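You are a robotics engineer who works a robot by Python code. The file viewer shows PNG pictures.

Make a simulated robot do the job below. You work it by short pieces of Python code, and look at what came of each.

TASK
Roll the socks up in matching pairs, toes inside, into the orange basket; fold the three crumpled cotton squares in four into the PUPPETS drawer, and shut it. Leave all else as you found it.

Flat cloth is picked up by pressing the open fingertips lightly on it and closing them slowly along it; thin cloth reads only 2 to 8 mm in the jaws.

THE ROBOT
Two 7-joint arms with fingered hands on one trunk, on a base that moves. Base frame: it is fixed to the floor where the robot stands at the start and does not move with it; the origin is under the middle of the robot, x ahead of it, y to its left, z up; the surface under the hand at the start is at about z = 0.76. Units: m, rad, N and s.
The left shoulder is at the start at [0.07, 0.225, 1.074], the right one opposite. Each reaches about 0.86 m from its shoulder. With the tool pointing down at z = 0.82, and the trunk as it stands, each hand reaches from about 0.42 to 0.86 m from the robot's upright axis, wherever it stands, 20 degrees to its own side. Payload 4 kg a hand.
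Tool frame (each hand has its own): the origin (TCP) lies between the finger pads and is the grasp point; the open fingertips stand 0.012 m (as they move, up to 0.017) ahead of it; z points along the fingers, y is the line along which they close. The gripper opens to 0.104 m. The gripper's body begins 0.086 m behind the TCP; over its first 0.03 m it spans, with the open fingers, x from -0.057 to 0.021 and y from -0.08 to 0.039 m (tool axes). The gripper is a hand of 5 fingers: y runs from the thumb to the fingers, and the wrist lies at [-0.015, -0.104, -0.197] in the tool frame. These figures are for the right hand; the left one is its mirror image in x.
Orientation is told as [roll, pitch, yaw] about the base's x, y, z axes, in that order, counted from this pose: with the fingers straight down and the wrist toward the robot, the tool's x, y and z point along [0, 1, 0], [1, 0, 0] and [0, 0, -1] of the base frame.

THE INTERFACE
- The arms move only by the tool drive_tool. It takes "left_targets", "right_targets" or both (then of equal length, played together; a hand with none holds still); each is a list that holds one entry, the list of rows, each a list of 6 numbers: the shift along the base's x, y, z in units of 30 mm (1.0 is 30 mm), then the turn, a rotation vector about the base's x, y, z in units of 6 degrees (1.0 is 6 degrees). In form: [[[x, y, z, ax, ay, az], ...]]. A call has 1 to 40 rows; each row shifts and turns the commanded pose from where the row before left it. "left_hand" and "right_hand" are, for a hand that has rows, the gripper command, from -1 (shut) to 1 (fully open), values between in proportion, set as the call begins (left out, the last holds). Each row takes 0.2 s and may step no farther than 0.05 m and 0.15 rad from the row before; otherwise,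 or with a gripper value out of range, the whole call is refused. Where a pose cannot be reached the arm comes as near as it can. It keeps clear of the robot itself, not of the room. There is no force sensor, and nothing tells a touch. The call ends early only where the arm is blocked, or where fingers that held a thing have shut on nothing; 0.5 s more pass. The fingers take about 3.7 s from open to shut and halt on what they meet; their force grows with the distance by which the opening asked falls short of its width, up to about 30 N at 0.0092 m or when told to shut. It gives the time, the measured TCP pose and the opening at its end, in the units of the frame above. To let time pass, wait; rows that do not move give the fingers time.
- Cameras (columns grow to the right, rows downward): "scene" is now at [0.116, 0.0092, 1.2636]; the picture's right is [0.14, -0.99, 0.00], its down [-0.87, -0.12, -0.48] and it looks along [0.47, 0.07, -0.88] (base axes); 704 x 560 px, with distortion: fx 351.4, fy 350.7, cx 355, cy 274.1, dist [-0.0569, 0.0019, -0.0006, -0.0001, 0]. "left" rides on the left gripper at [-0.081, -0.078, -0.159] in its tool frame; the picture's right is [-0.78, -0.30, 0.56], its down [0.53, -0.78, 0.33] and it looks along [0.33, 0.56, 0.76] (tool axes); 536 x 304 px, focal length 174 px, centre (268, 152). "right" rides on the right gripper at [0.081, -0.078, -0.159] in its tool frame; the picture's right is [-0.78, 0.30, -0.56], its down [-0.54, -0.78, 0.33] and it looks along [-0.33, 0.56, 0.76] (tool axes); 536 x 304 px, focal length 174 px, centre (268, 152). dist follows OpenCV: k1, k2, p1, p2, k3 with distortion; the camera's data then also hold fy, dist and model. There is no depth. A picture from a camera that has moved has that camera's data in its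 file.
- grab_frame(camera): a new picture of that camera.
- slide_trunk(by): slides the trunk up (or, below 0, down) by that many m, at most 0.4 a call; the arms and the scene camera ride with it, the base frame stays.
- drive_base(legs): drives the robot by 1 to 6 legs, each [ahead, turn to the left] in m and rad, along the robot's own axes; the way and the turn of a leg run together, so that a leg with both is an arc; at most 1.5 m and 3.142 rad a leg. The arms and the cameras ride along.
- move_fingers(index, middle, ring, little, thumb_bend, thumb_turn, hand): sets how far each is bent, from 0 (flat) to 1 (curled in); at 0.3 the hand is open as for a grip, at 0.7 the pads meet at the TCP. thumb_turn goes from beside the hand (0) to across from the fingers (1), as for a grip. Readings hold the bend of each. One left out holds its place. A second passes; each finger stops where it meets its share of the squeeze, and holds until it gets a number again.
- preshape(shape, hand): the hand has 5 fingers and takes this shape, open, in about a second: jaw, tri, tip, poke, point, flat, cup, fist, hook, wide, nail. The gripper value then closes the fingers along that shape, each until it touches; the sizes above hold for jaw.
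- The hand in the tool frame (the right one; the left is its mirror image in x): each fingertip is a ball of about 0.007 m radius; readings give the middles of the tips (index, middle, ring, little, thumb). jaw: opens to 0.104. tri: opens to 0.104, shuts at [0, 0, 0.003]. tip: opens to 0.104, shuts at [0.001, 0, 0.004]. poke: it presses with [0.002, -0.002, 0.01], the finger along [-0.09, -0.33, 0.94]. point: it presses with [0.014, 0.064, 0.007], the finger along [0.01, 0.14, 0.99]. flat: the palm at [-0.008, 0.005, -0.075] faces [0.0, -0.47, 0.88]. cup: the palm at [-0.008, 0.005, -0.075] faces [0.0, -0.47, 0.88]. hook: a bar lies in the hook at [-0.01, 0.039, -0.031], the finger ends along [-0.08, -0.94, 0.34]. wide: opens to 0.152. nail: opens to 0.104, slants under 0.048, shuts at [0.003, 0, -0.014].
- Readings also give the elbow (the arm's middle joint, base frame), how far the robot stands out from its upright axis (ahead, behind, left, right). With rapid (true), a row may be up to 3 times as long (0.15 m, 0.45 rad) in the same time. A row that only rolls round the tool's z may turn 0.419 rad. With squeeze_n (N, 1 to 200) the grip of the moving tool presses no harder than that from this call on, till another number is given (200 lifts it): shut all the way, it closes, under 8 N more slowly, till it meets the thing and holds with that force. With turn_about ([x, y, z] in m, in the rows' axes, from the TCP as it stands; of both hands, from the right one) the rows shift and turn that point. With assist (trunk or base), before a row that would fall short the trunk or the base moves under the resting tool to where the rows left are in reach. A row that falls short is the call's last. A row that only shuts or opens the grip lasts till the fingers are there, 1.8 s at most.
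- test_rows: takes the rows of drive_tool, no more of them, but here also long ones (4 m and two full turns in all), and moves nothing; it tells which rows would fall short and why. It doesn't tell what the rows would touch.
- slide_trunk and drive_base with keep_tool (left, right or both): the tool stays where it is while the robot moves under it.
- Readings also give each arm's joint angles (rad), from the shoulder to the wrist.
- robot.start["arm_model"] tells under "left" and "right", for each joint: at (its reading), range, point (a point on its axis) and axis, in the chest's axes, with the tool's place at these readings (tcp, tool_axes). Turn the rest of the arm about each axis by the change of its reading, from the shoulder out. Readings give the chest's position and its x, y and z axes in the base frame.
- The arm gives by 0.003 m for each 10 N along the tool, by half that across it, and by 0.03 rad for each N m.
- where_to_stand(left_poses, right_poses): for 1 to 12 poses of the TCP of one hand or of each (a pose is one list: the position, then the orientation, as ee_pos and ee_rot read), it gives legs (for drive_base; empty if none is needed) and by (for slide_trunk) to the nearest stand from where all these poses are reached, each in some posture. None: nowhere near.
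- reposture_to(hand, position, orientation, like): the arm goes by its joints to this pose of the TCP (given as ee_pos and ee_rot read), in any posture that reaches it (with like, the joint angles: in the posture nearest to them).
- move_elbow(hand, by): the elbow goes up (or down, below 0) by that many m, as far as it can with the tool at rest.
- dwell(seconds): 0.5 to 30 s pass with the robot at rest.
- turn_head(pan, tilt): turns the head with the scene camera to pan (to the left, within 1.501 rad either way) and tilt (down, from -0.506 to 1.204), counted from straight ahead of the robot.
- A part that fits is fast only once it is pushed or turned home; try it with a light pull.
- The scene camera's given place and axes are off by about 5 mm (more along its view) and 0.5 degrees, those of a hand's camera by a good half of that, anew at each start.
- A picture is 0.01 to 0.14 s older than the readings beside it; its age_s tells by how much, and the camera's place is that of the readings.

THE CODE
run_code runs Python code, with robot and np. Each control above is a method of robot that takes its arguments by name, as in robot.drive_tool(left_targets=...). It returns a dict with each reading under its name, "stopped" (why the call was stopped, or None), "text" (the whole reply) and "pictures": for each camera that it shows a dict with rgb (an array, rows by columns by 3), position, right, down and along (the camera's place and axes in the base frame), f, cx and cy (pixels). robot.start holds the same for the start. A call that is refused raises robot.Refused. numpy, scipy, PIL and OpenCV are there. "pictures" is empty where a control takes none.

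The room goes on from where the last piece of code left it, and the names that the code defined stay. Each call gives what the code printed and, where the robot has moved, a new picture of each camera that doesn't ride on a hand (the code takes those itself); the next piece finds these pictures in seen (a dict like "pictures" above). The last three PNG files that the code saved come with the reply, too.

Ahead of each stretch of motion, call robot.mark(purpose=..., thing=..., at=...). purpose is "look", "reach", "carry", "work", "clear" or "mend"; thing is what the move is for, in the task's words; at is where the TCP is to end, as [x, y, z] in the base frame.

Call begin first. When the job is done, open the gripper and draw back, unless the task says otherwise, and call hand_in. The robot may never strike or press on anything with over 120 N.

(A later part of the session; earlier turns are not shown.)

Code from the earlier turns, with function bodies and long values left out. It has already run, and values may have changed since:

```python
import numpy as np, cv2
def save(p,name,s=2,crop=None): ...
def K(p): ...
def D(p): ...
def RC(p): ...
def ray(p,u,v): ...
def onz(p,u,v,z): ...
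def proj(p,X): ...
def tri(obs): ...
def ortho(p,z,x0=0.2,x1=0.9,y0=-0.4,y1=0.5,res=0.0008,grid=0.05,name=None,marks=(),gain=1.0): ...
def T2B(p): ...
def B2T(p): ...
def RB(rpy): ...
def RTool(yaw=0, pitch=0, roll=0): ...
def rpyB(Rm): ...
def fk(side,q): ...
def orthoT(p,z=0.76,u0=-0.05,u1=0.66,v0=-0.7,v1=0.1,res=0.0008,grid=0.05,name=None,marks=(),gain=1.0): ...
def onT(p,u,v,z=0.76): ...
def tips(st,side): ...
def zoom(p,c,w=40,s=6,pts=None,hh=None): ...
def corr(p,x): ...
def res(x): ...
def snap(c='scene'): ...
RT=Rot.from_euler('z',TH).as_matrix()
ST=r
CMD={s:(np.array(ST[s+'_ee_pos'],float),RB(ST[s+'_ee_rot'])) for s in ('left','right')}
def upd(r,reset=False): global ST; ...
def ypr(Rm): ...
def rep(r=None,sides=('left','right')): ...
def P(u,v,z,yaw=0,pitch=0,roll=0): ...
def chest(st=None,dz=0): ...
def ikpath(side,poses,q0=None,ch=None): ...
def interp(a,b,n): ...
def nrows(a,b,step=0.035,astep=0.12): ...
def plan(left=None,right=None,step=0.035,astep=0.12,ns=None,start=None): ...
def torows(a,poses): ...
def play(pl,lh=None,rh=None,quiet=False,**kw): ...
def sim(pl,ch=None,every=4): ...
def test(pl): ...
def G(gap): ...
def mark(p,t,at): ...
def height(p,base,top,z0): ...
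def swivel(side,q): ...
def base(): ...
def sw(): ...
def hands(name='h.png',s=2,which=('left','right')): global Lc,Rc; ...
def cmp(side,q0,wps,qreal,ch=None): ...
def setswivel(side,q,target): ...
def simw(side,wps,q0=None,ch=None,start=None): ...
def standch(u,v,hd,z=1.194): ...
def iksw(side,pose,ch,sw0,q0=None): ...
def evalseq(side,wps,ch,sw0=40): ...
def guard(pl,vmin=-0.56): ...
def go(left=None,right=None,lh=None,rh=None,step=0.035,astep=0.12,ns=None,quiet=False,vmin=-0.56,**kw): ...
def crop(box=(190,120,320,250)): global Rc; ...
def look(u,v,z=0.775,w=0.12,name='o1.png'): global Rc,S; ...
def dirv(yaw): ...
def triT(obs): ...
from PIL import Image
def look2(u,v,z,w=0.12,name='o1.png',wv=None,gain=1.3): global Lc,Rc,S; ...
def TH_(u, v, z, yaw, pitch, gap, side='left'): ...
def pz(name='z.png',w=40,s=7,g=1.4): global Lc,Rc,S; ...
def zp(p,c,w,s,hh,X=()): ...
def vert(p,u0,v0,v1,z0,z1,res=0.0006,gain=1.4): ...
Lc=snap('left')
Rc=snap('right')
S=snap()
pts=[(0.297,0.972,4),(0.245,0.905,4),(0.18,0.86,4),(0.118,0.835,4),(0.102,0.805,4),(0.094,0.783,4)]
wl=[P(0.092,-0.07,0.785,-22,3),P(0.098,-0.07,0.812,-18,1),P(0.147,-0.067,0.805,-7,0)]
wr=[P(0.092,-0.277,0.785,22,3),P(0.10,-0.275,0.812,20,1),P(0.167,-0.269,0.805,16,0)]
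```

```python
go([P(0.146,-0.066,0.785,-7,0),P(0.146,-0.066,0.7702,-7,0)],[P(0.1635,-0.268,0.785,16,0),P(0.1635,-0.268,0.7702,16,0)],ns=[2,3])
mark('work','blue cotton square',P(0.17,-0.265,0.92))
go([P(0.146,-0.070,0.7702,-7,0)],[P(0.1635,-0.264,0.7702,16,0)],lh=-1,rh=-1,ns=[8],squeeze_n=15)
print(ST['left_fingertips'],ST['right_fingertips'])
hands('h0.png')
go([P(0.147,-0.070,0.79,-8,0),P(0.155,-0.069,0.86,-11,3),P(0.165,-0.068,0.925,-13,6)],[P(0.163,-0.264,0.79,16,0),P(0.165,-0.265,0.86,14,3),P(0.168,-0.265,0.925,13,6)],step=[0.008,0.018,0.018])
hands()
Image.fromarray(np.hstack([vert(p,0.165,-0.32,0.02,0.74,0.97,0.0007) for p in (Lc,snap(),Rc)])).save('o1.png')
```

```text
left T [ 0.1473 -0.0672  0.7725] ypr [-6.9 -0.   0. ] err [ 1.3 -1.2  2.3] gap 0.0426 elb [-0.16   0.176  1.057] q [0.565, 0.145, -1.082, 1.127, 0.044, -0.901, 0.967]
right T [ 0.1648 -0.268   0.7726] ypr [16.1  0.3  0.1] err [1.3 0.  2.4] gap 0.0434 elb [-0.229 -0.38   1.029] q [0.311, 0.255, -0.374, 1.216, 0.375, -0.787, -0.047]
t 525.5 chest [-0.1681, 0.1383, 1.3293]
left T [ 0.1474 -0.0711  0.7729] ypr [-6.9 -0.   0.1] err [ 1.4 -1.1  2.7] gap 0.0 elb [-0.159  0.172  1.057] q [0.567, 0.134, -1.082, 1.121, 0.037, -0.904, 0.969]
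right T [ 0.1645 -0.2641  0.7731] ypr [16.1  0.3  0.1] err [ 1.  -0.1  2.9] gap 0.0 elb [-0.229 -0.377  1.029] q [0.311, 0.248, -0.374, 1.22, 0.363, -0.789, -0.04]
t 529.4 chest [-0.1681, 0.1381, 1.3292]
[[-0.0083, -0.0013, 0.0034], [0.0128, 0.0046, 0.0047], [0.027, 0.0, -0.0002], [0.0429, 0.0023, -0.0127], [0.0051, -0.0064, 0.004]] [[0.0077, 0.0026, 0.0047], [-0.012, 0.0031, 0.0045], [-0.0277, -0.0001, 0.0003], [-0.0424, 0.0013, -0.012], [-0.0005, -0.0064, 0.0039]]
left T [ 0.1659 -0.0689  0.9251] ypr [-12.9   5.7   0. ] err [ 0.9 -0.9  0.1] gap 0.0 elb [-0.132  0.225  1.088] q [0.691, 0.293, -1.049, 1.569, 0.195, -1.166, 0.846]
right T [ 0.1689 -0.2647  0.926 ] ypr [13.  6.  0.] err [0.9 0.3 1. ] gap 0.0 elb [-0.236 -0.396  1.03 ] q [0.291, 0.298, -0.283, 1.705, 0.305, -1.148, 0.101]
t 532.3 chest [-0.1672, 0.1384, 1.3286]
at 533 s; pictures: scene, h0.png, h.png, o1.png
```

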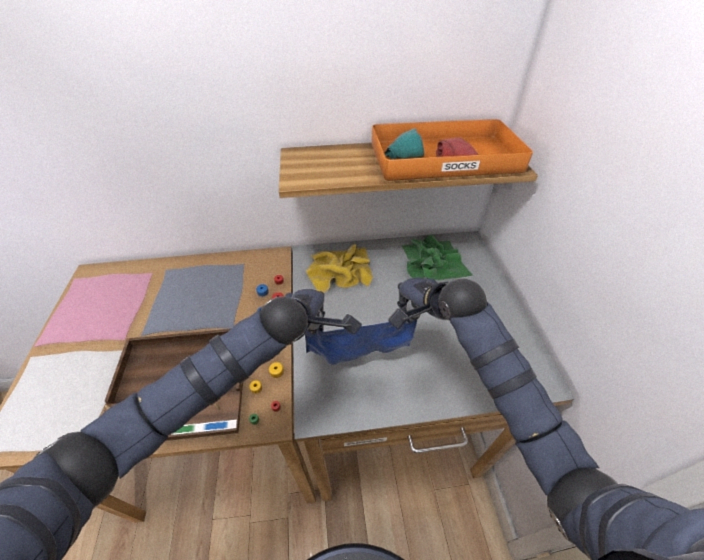

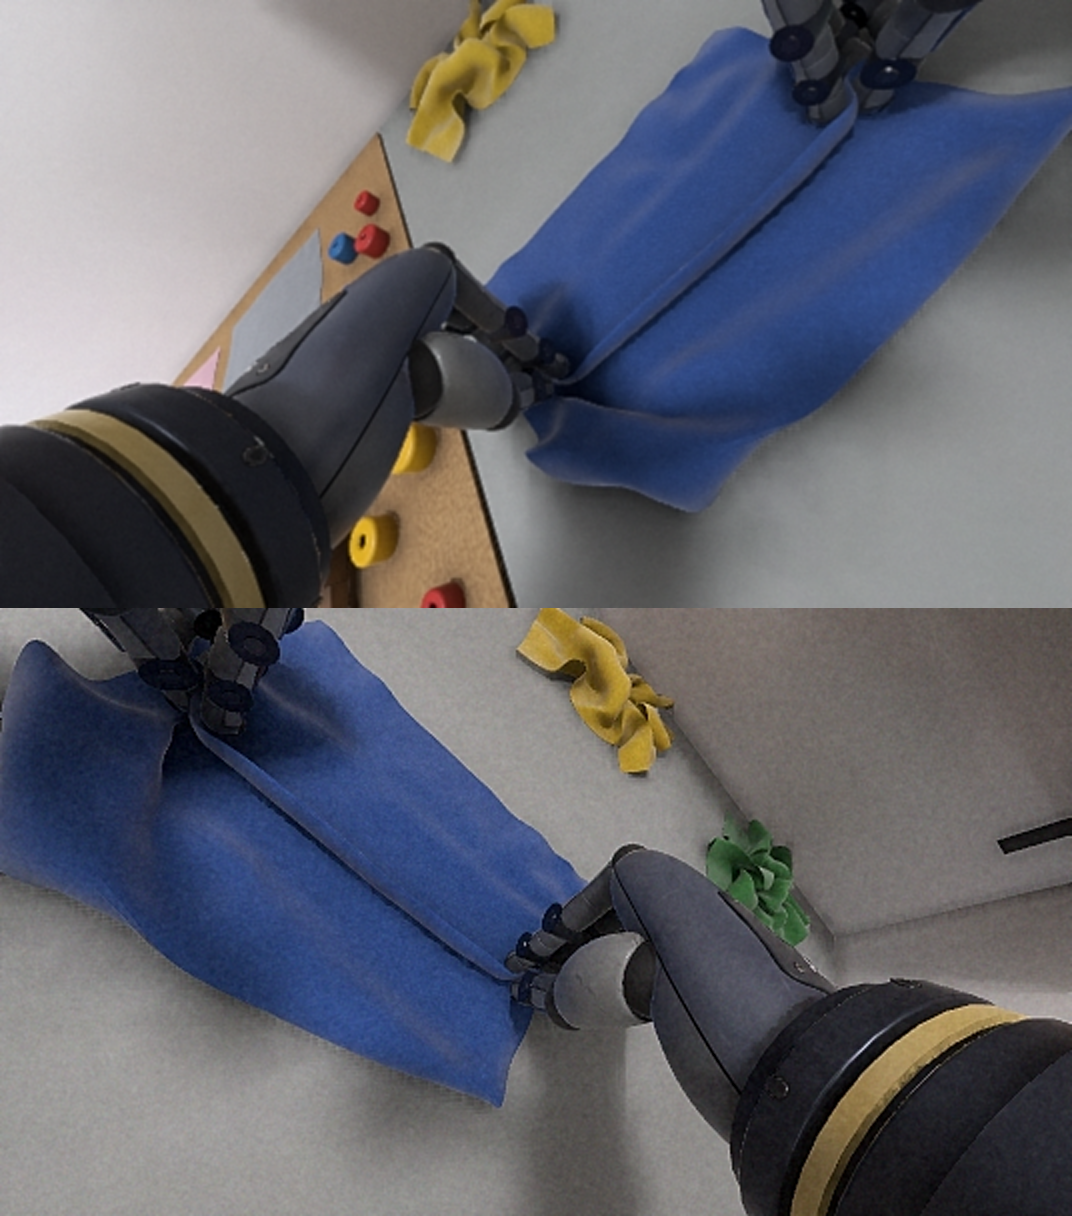

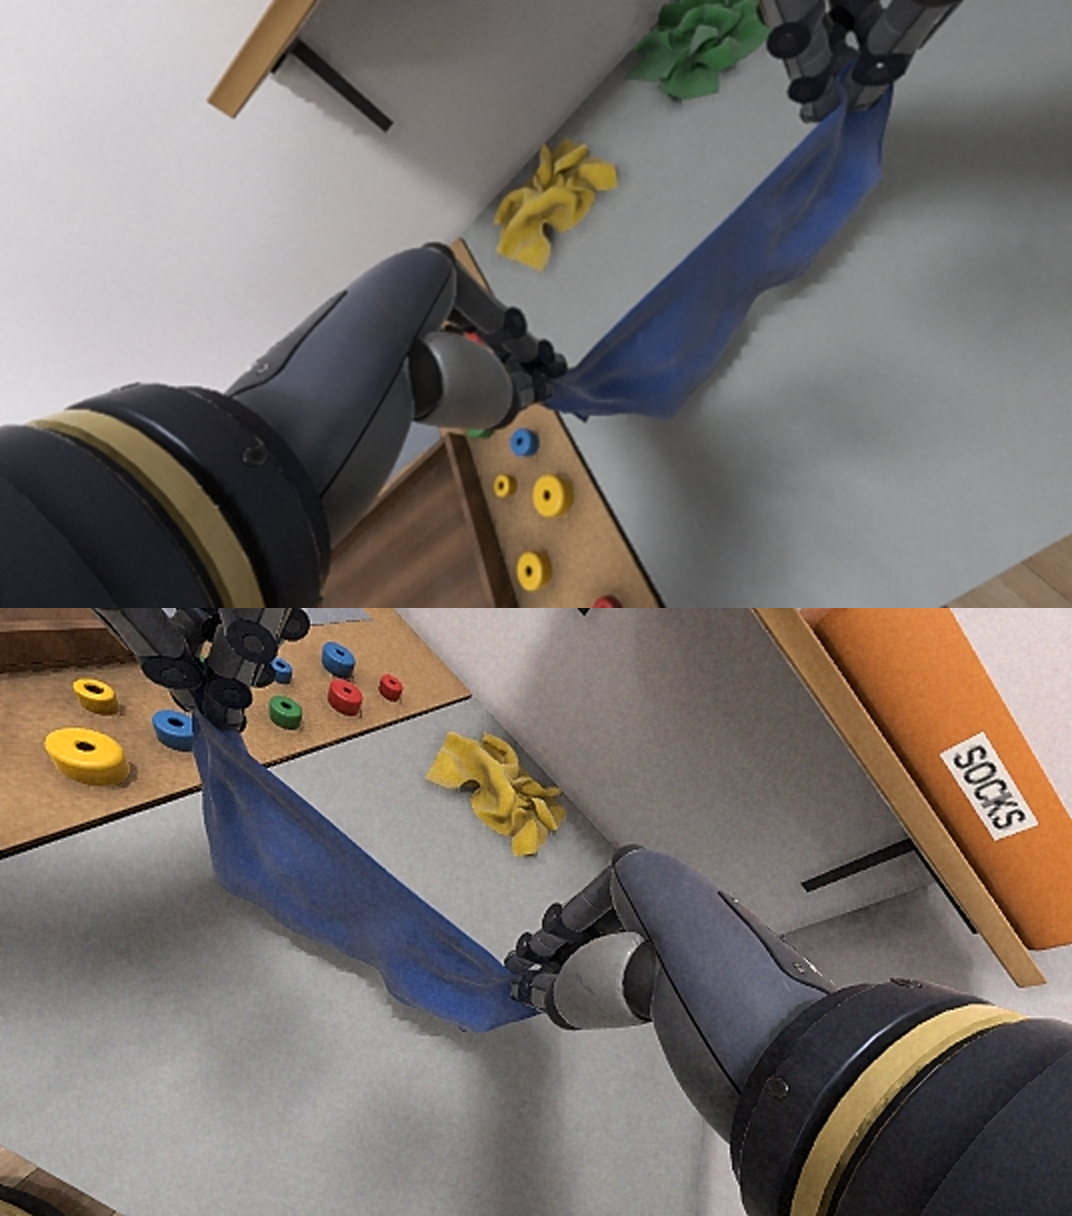

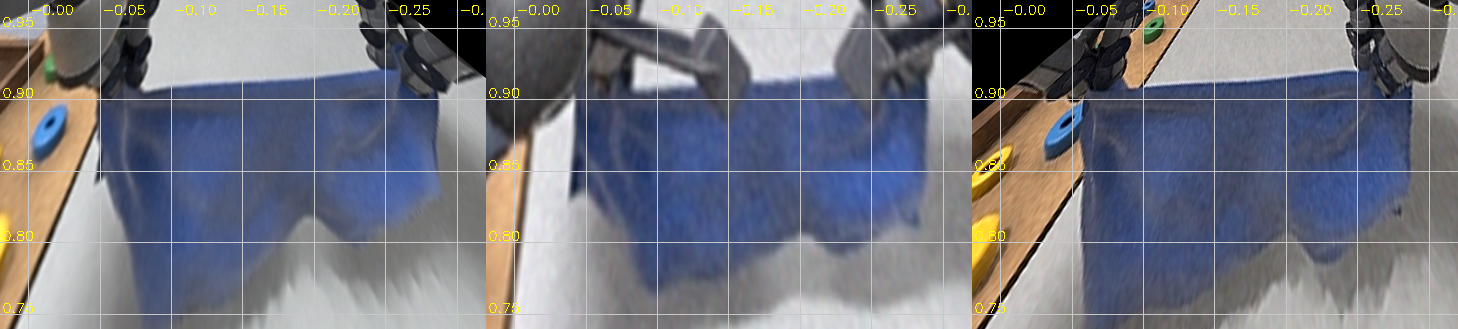

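```python
Lc=snap('left'); Rc=snap('right'); S=snap()
Image.fromarray(zp(S,(362,340),70,9,35)).save('z2.png')
Image.fromarray(np.hstack([zp(Lc,(360,125),100,4,100),zp(Rc,(185,130),100,4,100)])).save('z.png')
print(triT([(Lc,337,209),(Rc,109,141),(S,330,363)]))
print(triT([(Lc,379,146),(Rc,189,179),(S,378,350)]))
```

```text
(array([ 0.1423, -0.0933,  0.8036]), [0.0016, 0.003, 0.0045])
(array([ 0.1709, -0.2037,  0.8002]), [0.0035, 0.0031, 0.0053])
at 533 s; pictures: z2.png, z.png
```

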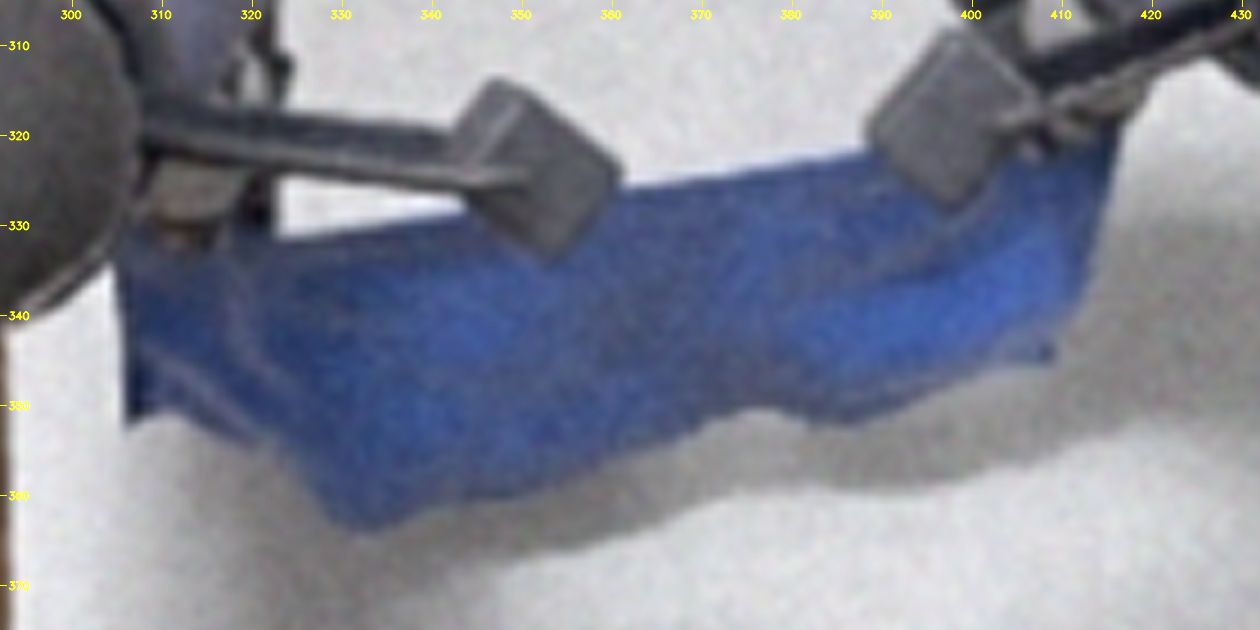

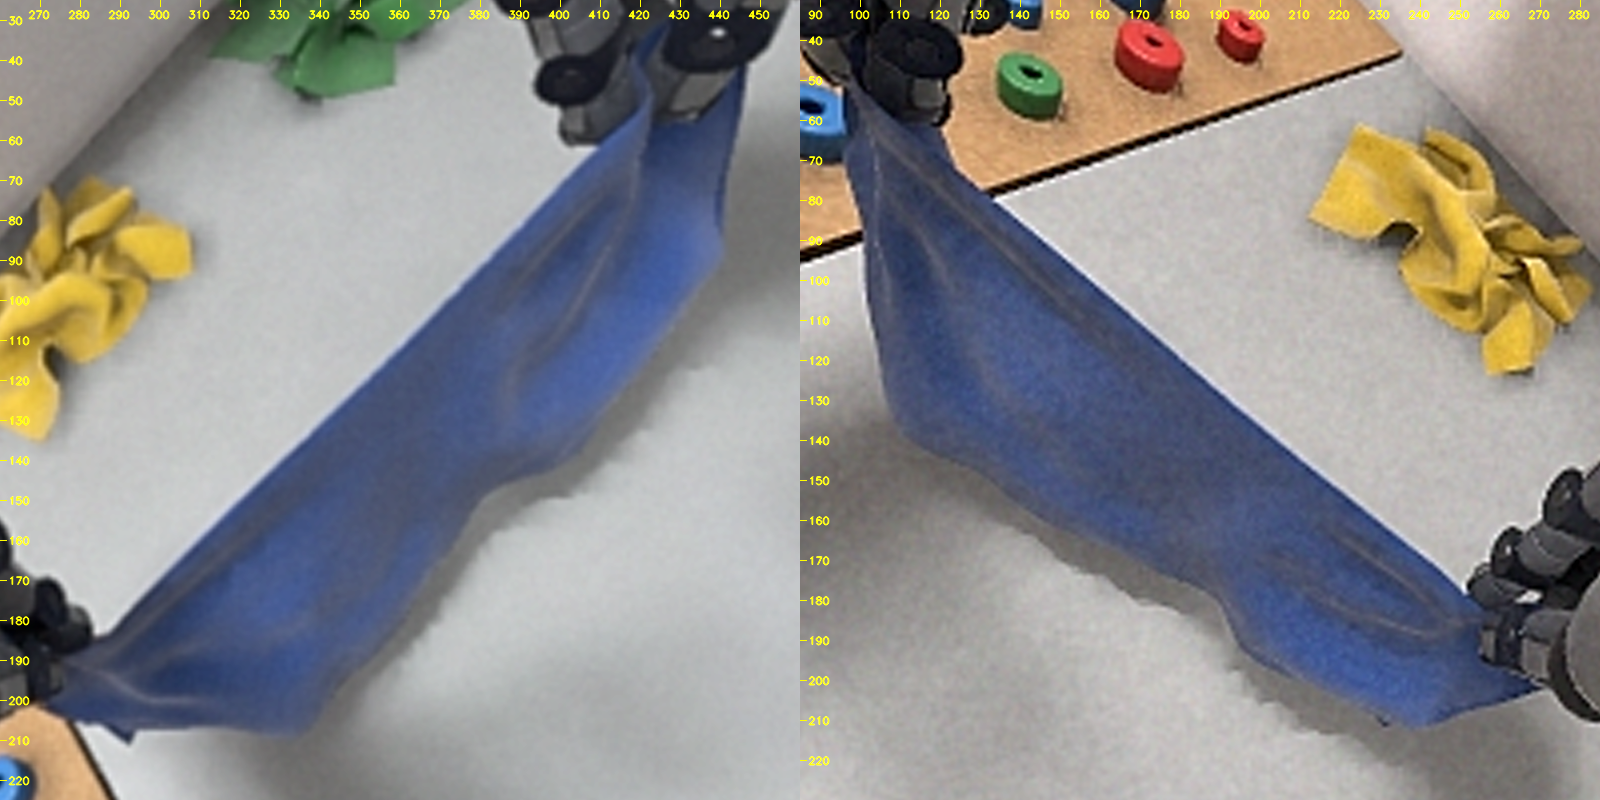

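```python
def shake(seq):
    l0,r0=CMD['left'],CMD['right']
    pl={s:[(c[0]+RT@np.array([du,0,dz]),c[1]) for du,dz in seq] for s,c in (('left',l0),('right',r0))}
    guard(pl); return play(pl,rapid=True)
mark('work','blue cotton square',P(0.168,-0.265,0.945))
shake([(0.0,0.02),(0.04,0.025),(-0.04,0.025),(0,0.02),(0.04,0.025),(-0.04,0.025),(0,0.02),(0,0.02)])
hands('h0.png')
import time; time.sleep(1.5)
Lc=snap('left'); Rc=snap('right'); S=snap()
Image.fromarray(zp(S,(362,335),70,9,35)).save('z2.png')
Image.fromarray(np.hstack([zp(Lc,(360,125),100,4,100),zp(Rc,(185,130),100,4,100)])).save('z.png')
```

```text
left T [ 0.1697 -0.069   0.9425] ypr [-12.8   5.6   0. ] err [ 4.7 -1.  -2.5] gap 0.0 elb [-0.126  0.225  1.094] q [0.716, 0.295, -1.038, 1.59, 0.222, -1.203, 0.834]
right T [ 0.1722 -0.265   0.9437] ypr [13.1  5.9  0. ] err [ 4.2  0.  -1.3] gap 0.0 elb [-0.228 -0.399  1.035] q [0.318, 0.307, -0.284, 1.73, 0.318, -1.194, 0.112]
t 536.1 chest [-0.1664, 0.1385, 1.3295]
at 538 s; pictures: scene, h0.png, z2.png, z.png
```

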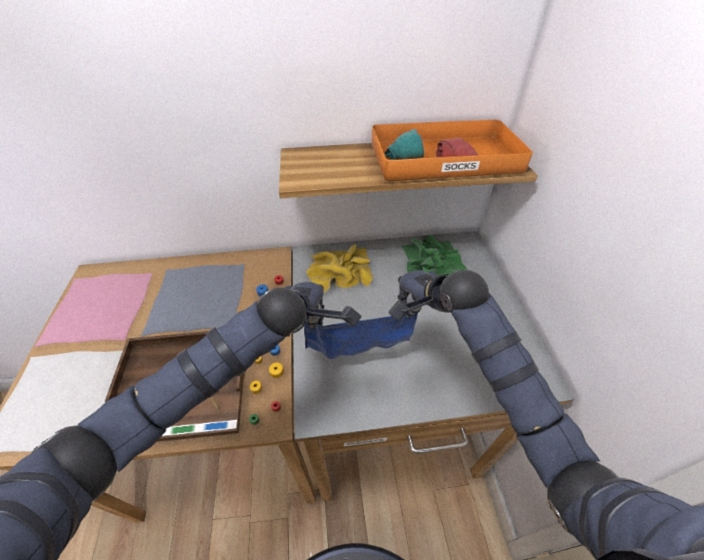

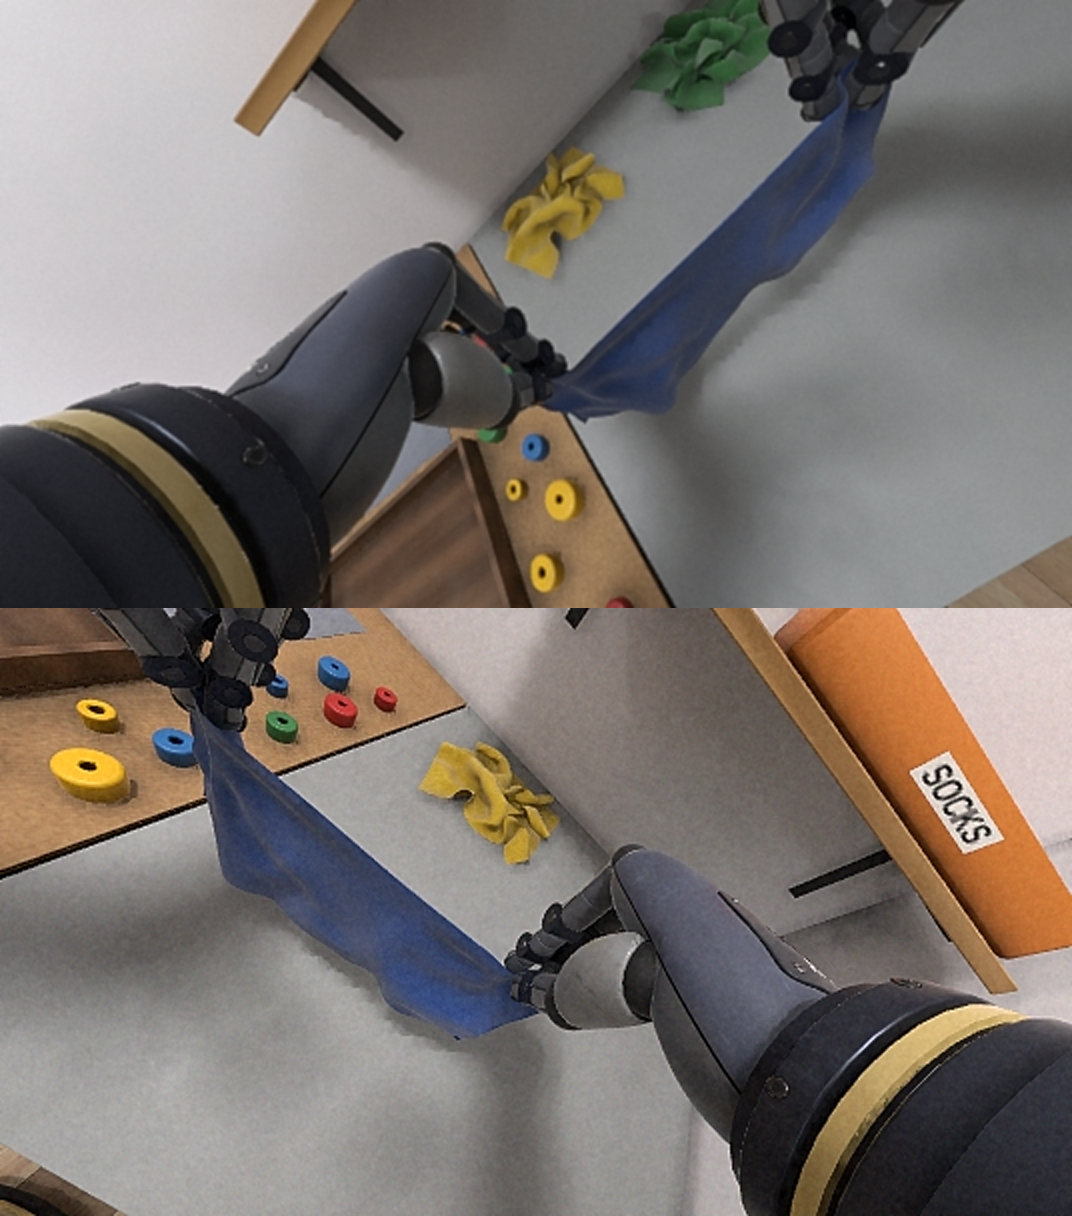

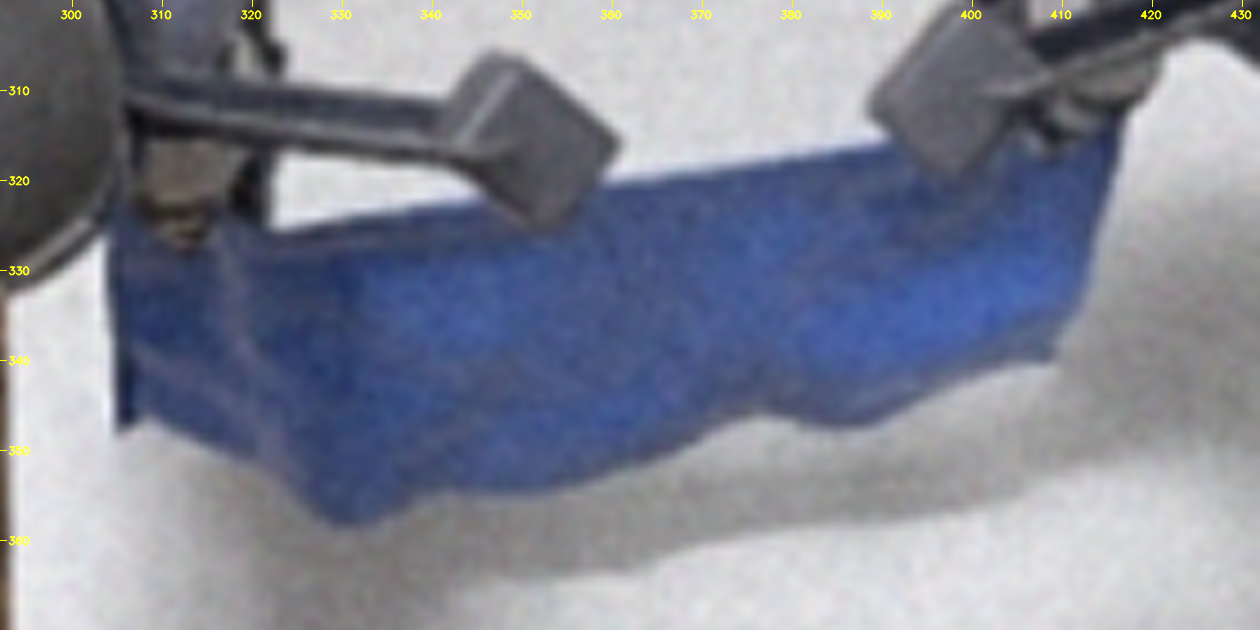

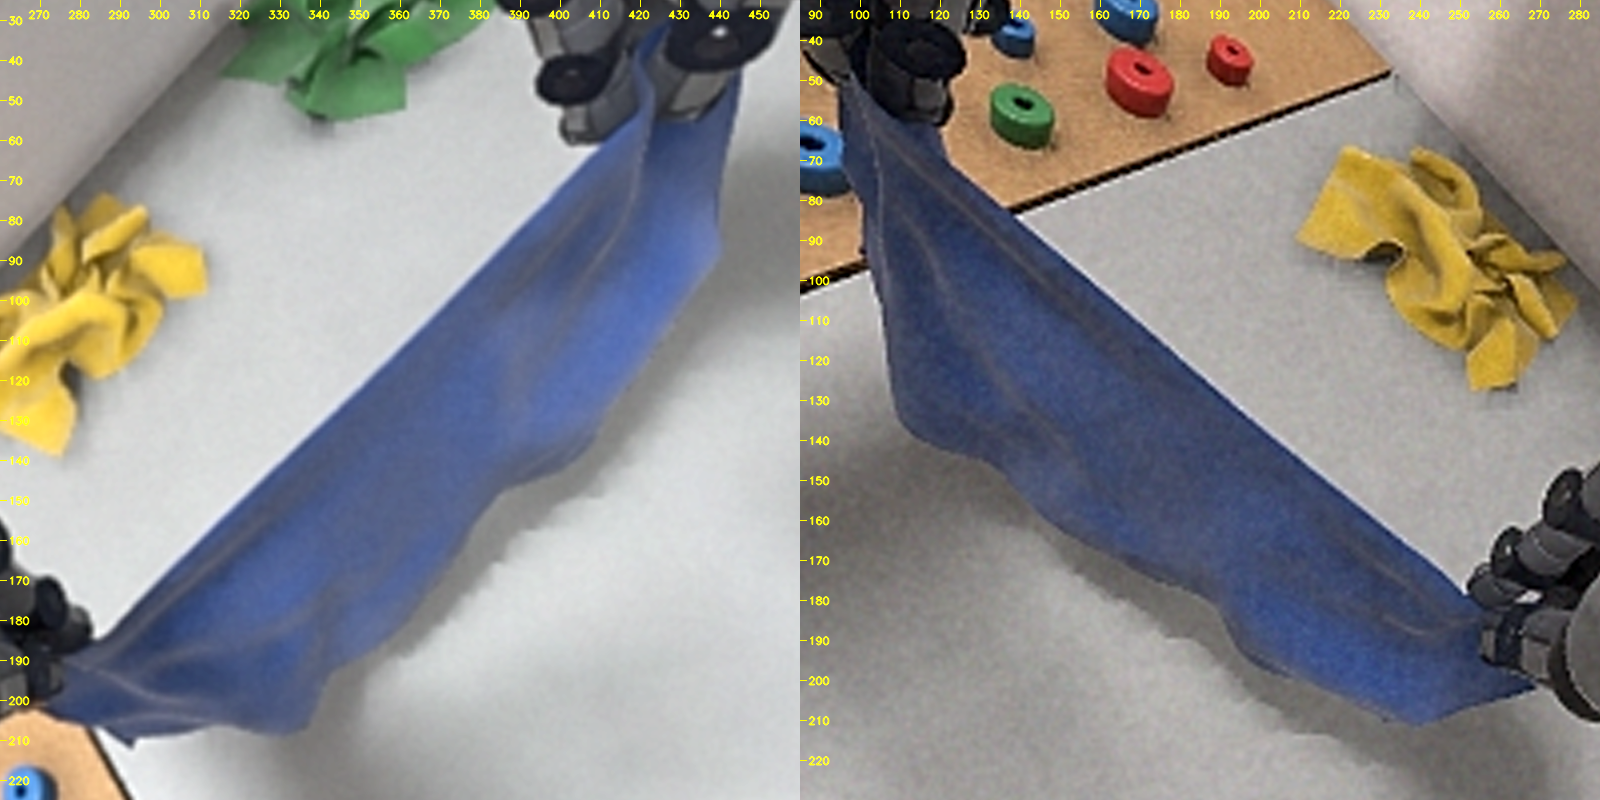

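```python
print(triT([(Lc,293,211),(S,305.5,348)]),triT([(Rc,231,210),(S,408.5,340)]))
pts=[(0.06,0.935,3),(-0.015,0.905,0),(-0.028,0.878,0),(0.04,0.848,-2),(0.10,0.812,-5),(0.14,0.788,-8),(0.15,0.778,-8)]
wl=[P(u,-0.063,z,-13,p) for u,z,p in pts]; wr=[P(u,-0.260,z,13,p) for u,z,p in pts]
mark('work','blue cotton square',wr[-1])
go(wl,wr,step=[0.026,0.022,0.011,0.018,0.018,0.014,0.008])
look2(0.09,-0.16,0.762,0.10,wv=0.16,gain=1.4); hands()
```

```text
(array([ 0.1818, -0.0365,  0.8262]), [0.001, 0.001]) (array([ 0.1794, -0.2849,  0.814 ]), [0.0002, 0.0002])
left T [ 0.1546 -0.0643  0.7766] ypr [-13.1  -8.1  -0.1] err [ 4.6 -1.3 -1.4] gap 0.0 elb [-0.132  0.172  1.077] q [0.674, 0.133, -1.114, 1.03, 0.342, -0.918, 0.719]
right T [ 0.1533 -0.2603  0.7772] ypr [13.1 -8.   0.1] err [ 3.3 -0.3 -0.8] gap 0.0 elb [-0.215 -0.368  1.032] q [0.353, 0.216, -0.377, 1.22, 0.298, -0.983, 0.047]
t 543.8 chest [-0.1672, 0.1384, 1.329]
at 544 s; pictures: scene, o1.png, h.png
```

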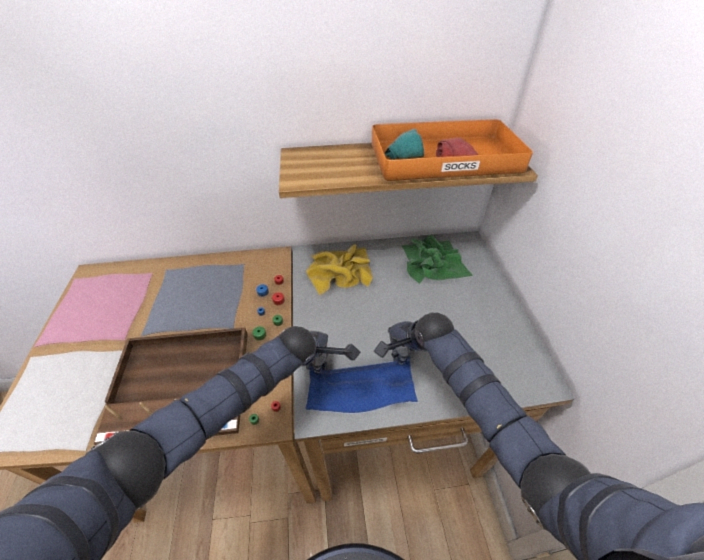

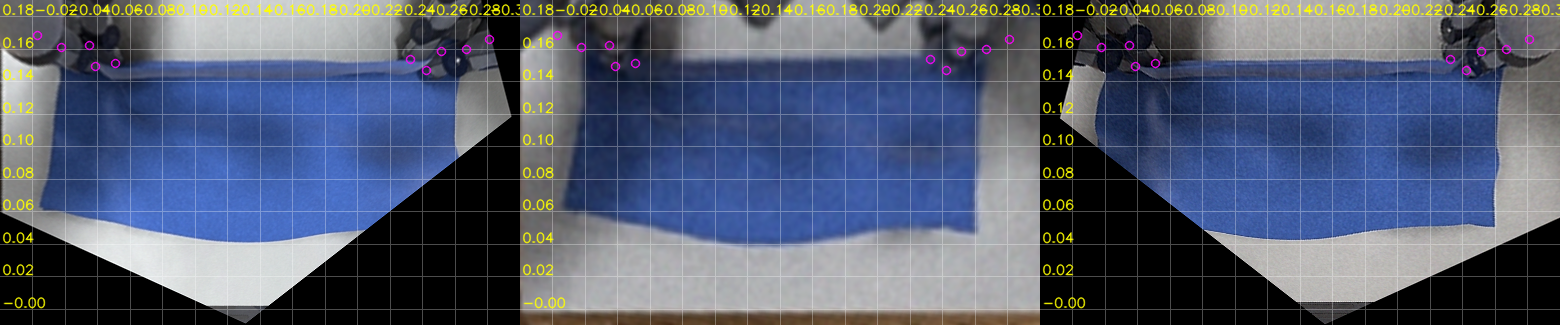

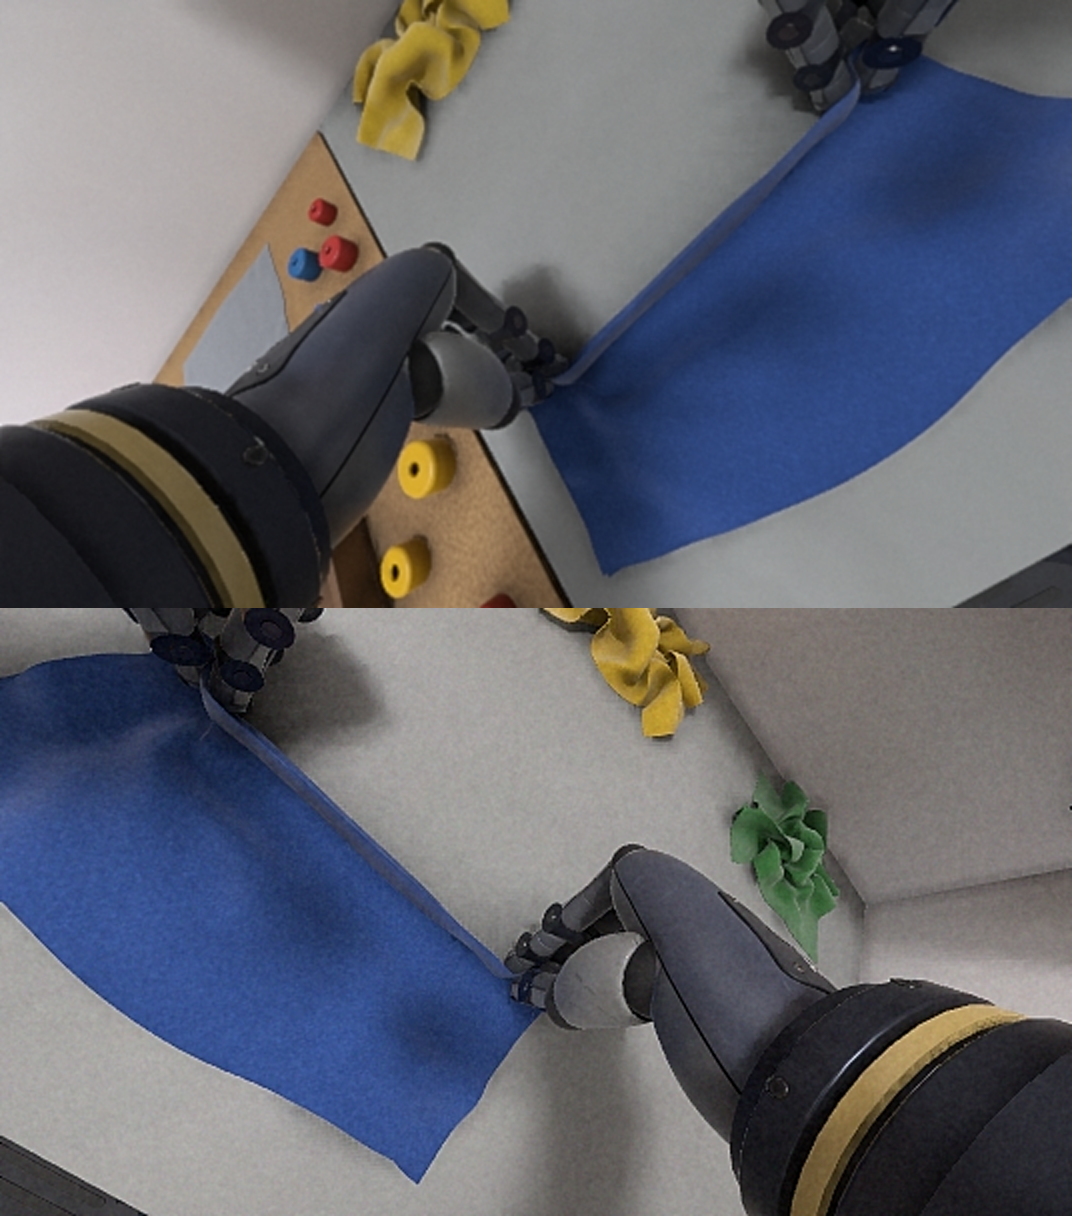

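```python
upd(ST,True)
mark('clear','blue cotton square',P(0.2,-0.26,0.85))
pts=[(0.170,0.779,-6),(0.183,0.785,-3),(0.20,0.83,0)]
go([P(u,-0.065,z,-13,p) for u,z,p in pts],[P(u,-0.259,z,13,p) for u,z,p in pts],lh=G(0.03),rh=G(0.03),ns=[4,2,3])
look2(0.11,-0.16,0.762,0.10,wv=0.16,gain=1.4); hands()
```

```text
left T [ 0.1962 -0.0658  0.8322] ypr [-12.9  -0.3   0.3] err [-3.8 -0.8  2.2] gap 0.0304 elb [-0.119  0.185  1.091] q [0.73, 0.171, -1.105, 1.126, 0.281, -0.918, 0.77]
right T [ 0.1969 -0.2591  0.8316] ypr [13.1 -0.2 -0.1] err [-3.1 -0.1  1.6] gap 0.0304 elb [-0.201 -0.376  1.041] q [0.403, 0.239, -0.375, 1.286, 0.316, -0.951, 0.061]
t 546.8 chest [-0.1675, 0.1382, 1.3298]
at 547 s; pictures: scene, o1.png, h.png
```

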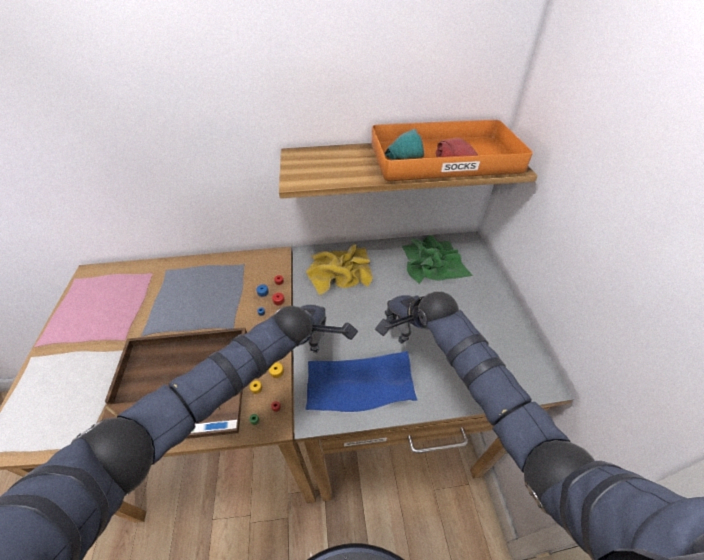

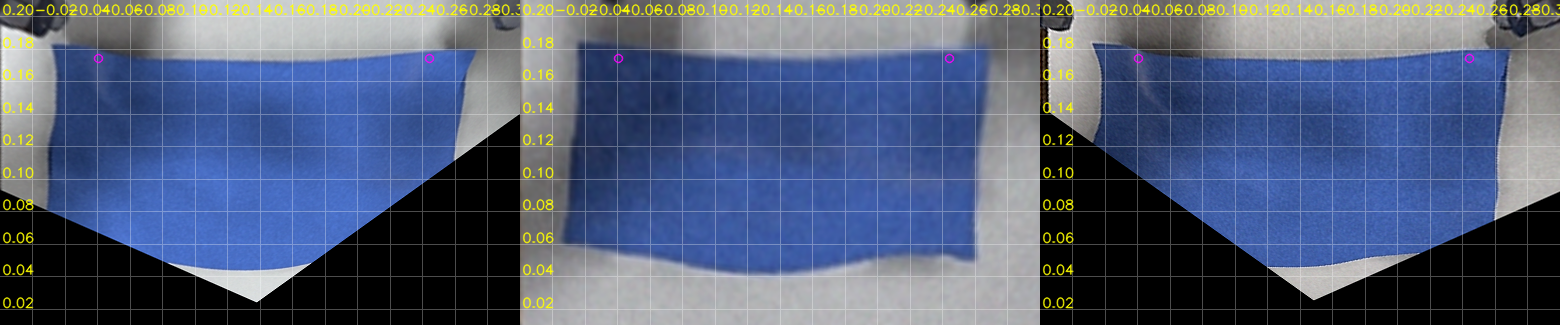

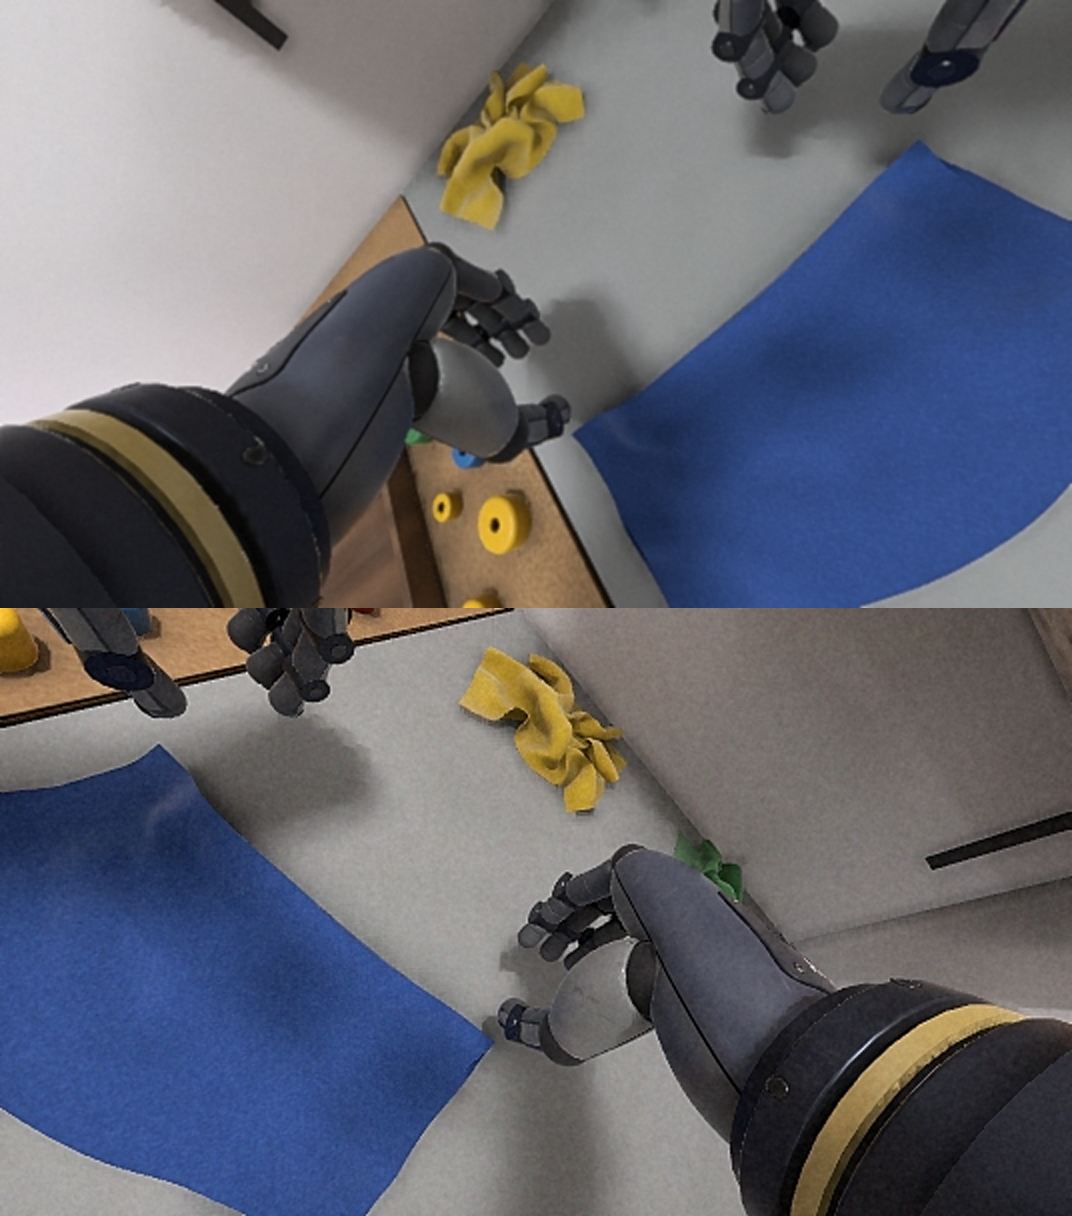

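```python
upd(ST,True); sw()
Image.fromarray(np.hstack([zp(Lc,(255,72),50,8,50),zp(Rc,(272,62),50,8,50)])).save('z.png')
for z in (1.20,1.24):
    ch=standch(-0.265,-0.078,0,z); print('trunk',z)
    wl=[P(0.346,-0.066,0.83,-13,0),P(0.435,-0.085,0.771,-30,0),P(0.33,-0.06,0.88,-28,10),P(0.20,-0.06,0.99,-28,15),P(0.30,-0.06,0.87,-28,5),P(0.41,-0.06,0.78,-25,-5),P(0.34,-0.06,0.771,-11,0)]
    wr=[P(0.346,-0.259,0.83,13,0),P(0.445,-0.215,0.771,25,0),P(0.33,-0.25,0.88,28,10),P(0.20,-0.25,0.99,28,15),P(0.30,-0.25,0.87,28,5),P(0.41,-0.25,0.78,25,-5),P(0.34,-0.26,0.771,11,0)]
    simw('left',wl,ch=ch); simw('right',wr,ch=ch)
```

```text
swivel [50.5, 24.7]
trunk 1.2
  [ 0.346 -0.066  0.83 ] [-13.  -0.   0.] q [ 0.84  0.25 -1.04  1.45  0.4  -1.24  0.75] sw 50.8 elb [0.05 0.21 0.99] minv 0.190 wr [ 0.25 -0.03  1.03] 
  [ 0.435 -0.085  0.771] [-30.  -0.   0.] q [ 1.    0.01 -1.05  0.67  0.79 -0.77  0.07] sw 52.2 elb [0.09 0.13 1.03] minv 0.132 wr [ 0.35 -0.02  0.97] 
  [ 0.33 -0.06  0.88] [-28.  10.   0.] q [ 0.82  0.42 -1.01  1.69  0.49 -1.09  0.57] sw 54.1 elb [0.04 0.27 1.  ] minv 0.154 wr [0.22 0.02 1.06] 
  [ 0.2  -0.06  0.99] [-28.  15.   0.] q [ 0.81  0.51 -0.96  2.3   0.43 -1.5   0.8 ] sw 52.7 elb [0.03 0.29 1.  ] minv 0.270 wr [0.07 0.02 1.15] 
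  [ 0.3  -0.06  0.87] [-28.   5.   0.] q [ 0.81  0.42 -1.03  1.75  0.51 -1.19  0.59] sw 54.0 elb [0.04 0.27 1.  ] minv 0.266 wr [0.2  0.01 1.06] 
  [ 0.41 -0.06  0.78] [-25.  -5.   0.] q [ 0.97  0.11 -1.05  0.89  0.71 -0.95  0.26] sw 53.3 elb [0.08 0.16 1.02] minv 0.165 wr [ 0.34 -0.01  0.99] 
  [ 0.34  -0.06   0.771] [-11.  -0.   0.] q [ 0.77  0.25 -1.08  1.36  0.32 -1.12  0.82] sw 51.4 elb [0.04 0.21 0.97] minv 0.179 wr [ 0.24 -0.03  0.97] 
  [ 0.346 -0.259  0.83 ] [13. -0.  0.] q [ 0.48  0.29 -0.34  1.6   0.36 -1.32  0.12] sw 25.0 elb [-0.03 -0.39  0.93] minv -0.392 wr [ 0.25 -0.3   1.03] 
  [ 0.445 -0.215  0.771] [25. -0.  0.] q [ 0.8   0.12 -0.42  0.85  0.53 -0.95 -0.26] sw 23.4 elb [ 0.05 -0.33  0.98] minv -0.387 wr [ 0.36 -0.27  0.97] 
  [ 0.33 -0.25  0.88] [28. 10.  0.] q [ 0.43  0.39 -0.29  1.77  0.61 -1.23 -0.1 ] sw 28.5 elb [-0.05 -0.42  0.93] minv -0.424 wr [ 0.22 -0.33  1.06] 
  [ 0.2  -0.25  0.99] [28. 15.  0.] q [ 0.28  0.51 -0.12  2.39  0.69 -1.54  0.14] sw 30.3 elb [-0.1  -0.46  0.93] minv -0.461 wr [ 0.07 -0.33  1.15] 
  [ 0.3  -0.25  0.87] [28.  5.  0.] q [ 0.4   0.41 -0.31  1.84  0.6  -1.33 -0.05] sw 29.8 elb [-0.06 -0.43  0.93] minv -0.459 wr [ 0.2  -0.32  1.06] 
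  [ 0.41 -0.25  0.78] [25. -5.  0.] q [ 0.73  0.22 -0.42  1.05  0.55 -1.13 -0.22] sw 26.7 elb [ 0.03 -0.37  0.97] minv -0.424 wr [ 0.34 -0.3   0.99] 
  [ 0.34  -0.26   0.771] [11. -0.  0.] q [ 0.41  0.29 -0.37  1.51  0.31 -1.16  0.16] sw 26.0 elb [-0.05 -0.39  0.92] minv -0.390 wr [ 0.24 -0.29  0.97] 
trunk 1.24
  [ 0.346 -0.066  0.83 ] [-13.  -0.   0.] q [ 0.8   0.24 -1.06  1.37  0.36 -1.14  0.76] sw 50.7 elb [0.04 0.21 1.02] minv 0.190 wr [ 0.25 -0.03  1.03] 
  [ 0.435 -0.085  0.771] [-30.  -0.   0.] q [ 1.   -0.08 -1.05  0.44  0.88 -0.63 -0.07] sw 51.7 elb [0.09 0.1  1.07] minv 0.102 wr [ 0.35 -0.02  0.97] 
  [ 0.33 -0.06  0.88] [-28.  10.   0.] q [ 0.78  0.41 -1.05  1.63  0.44 -0.99  0.58] sw 54.8 elb [0.03 0.26 1.03] minv 0.135 wr [0.22 0.02 1.06] 
  [ 0.2  -0.06  0.99] [-28.  15.   0.] q [ 0.72  0.54 -1.01  2.27  0.33 -1.4   0.8 ] sw 52.7 elb [0.01 0.3  1.03] minv 0.269 wr [0.07 0.02 1.15] 
  [ 0.3  -0.06  0.87] [-28.   5.   0.] q [ 0.76  0.42 -1.07  1.68  0.47 -1.09  0.6 ] sw 54.6 elb [0.03 0.26 1.02] minv 0.265 wr [0.2  0.01 1.06] 
  [ 0.41 -0.06  0.78] [-25.  -5.   0.] q [ 0.95  0.06 -1.08  0.74  0.73 -0.83  0.22] sw 54.1 elb [0.08 0.15 1.06] minv 0.148 wr [ 0.34 -0.01  0.99] 
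  [ 0.34  -0.06   0.771] [-11.  -0.   0.] q [ 0.75  0.22 -1.12  1.26  0.29 -1.02  0.83] sw 52.0 elb [0.03 0.2  1.01] minv 0.166 wr [ 0.24 -0.03  0.97] 
  [ 0.346 -0.259  0.83 ] [13. -0.  0.] q [ 0.44  0.28 -0.35  1.52  0.34 -1.21  0.11] sw 25.1 elb [-0.04 -0.39  0.96] minv -0.388 wr [ 0.25 -0.3   1.03] 
  [ 0.445 -0.215  0.771] [25. -0.  0.] q [ 0.81  0.09 -0.42  0.69  0.56 -0.82 -0.33] sw 23.3 elb [ 0.06 -0.32  1.03] minv -0.383 wr [ 0.36 -0.27  0.97] 
  [ 0.33 -0.25  0.88] [28. 10.  0.] q [ 0.38  0.39 -0.31  1.71  0.61 -1.12 -0.13] sw 29.6 elb [-0.06 -0.42  0.96] minv -0.424 wr [ 0.22 -0.33  1.06] 
  [ 0.2  -0.25  0.99] [28. 15.  0.] q [ 0.16  0.53 -0.15  2.35  0.64 -1.39  0.11] sw 32.6 elb [-0.13 -0.47  0.96] minv -0.466 wr [ 0.07 -0.33  1.15] 
  [ 0.3  -0.25  0.87] [28.  5.  0.] q [ 0.35  0.41 -0.33  1.77  0.58 -1.22 -0.08] sw 30.8 elb [-0.07 -0.43  0.96] minv -0.464 wr [ 0.2  -0.32  1.06] 
  [ 0.41 -0.25  0.78] [25. -5.  0.] q [ 0.72  0.19 -0.43  0.93  0.56 -1.02 -0.26] sw 26.9 elb [ 0.03 -0.36  1.01] minv -0.423 wr [ 0.34 -0.3   0.99] 
  [ 0.34  -0.26   0.771] [11. -0.  0.] q [ 0.39  0.27 -0.38  1.41  0.29 -1.05  0.14] sw 25.8 elb [-0.06 -0.38  0.95] minv -0.384 wr [ 0.24 -0.29  0.97]
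at 547 s; pictures: z.png
```

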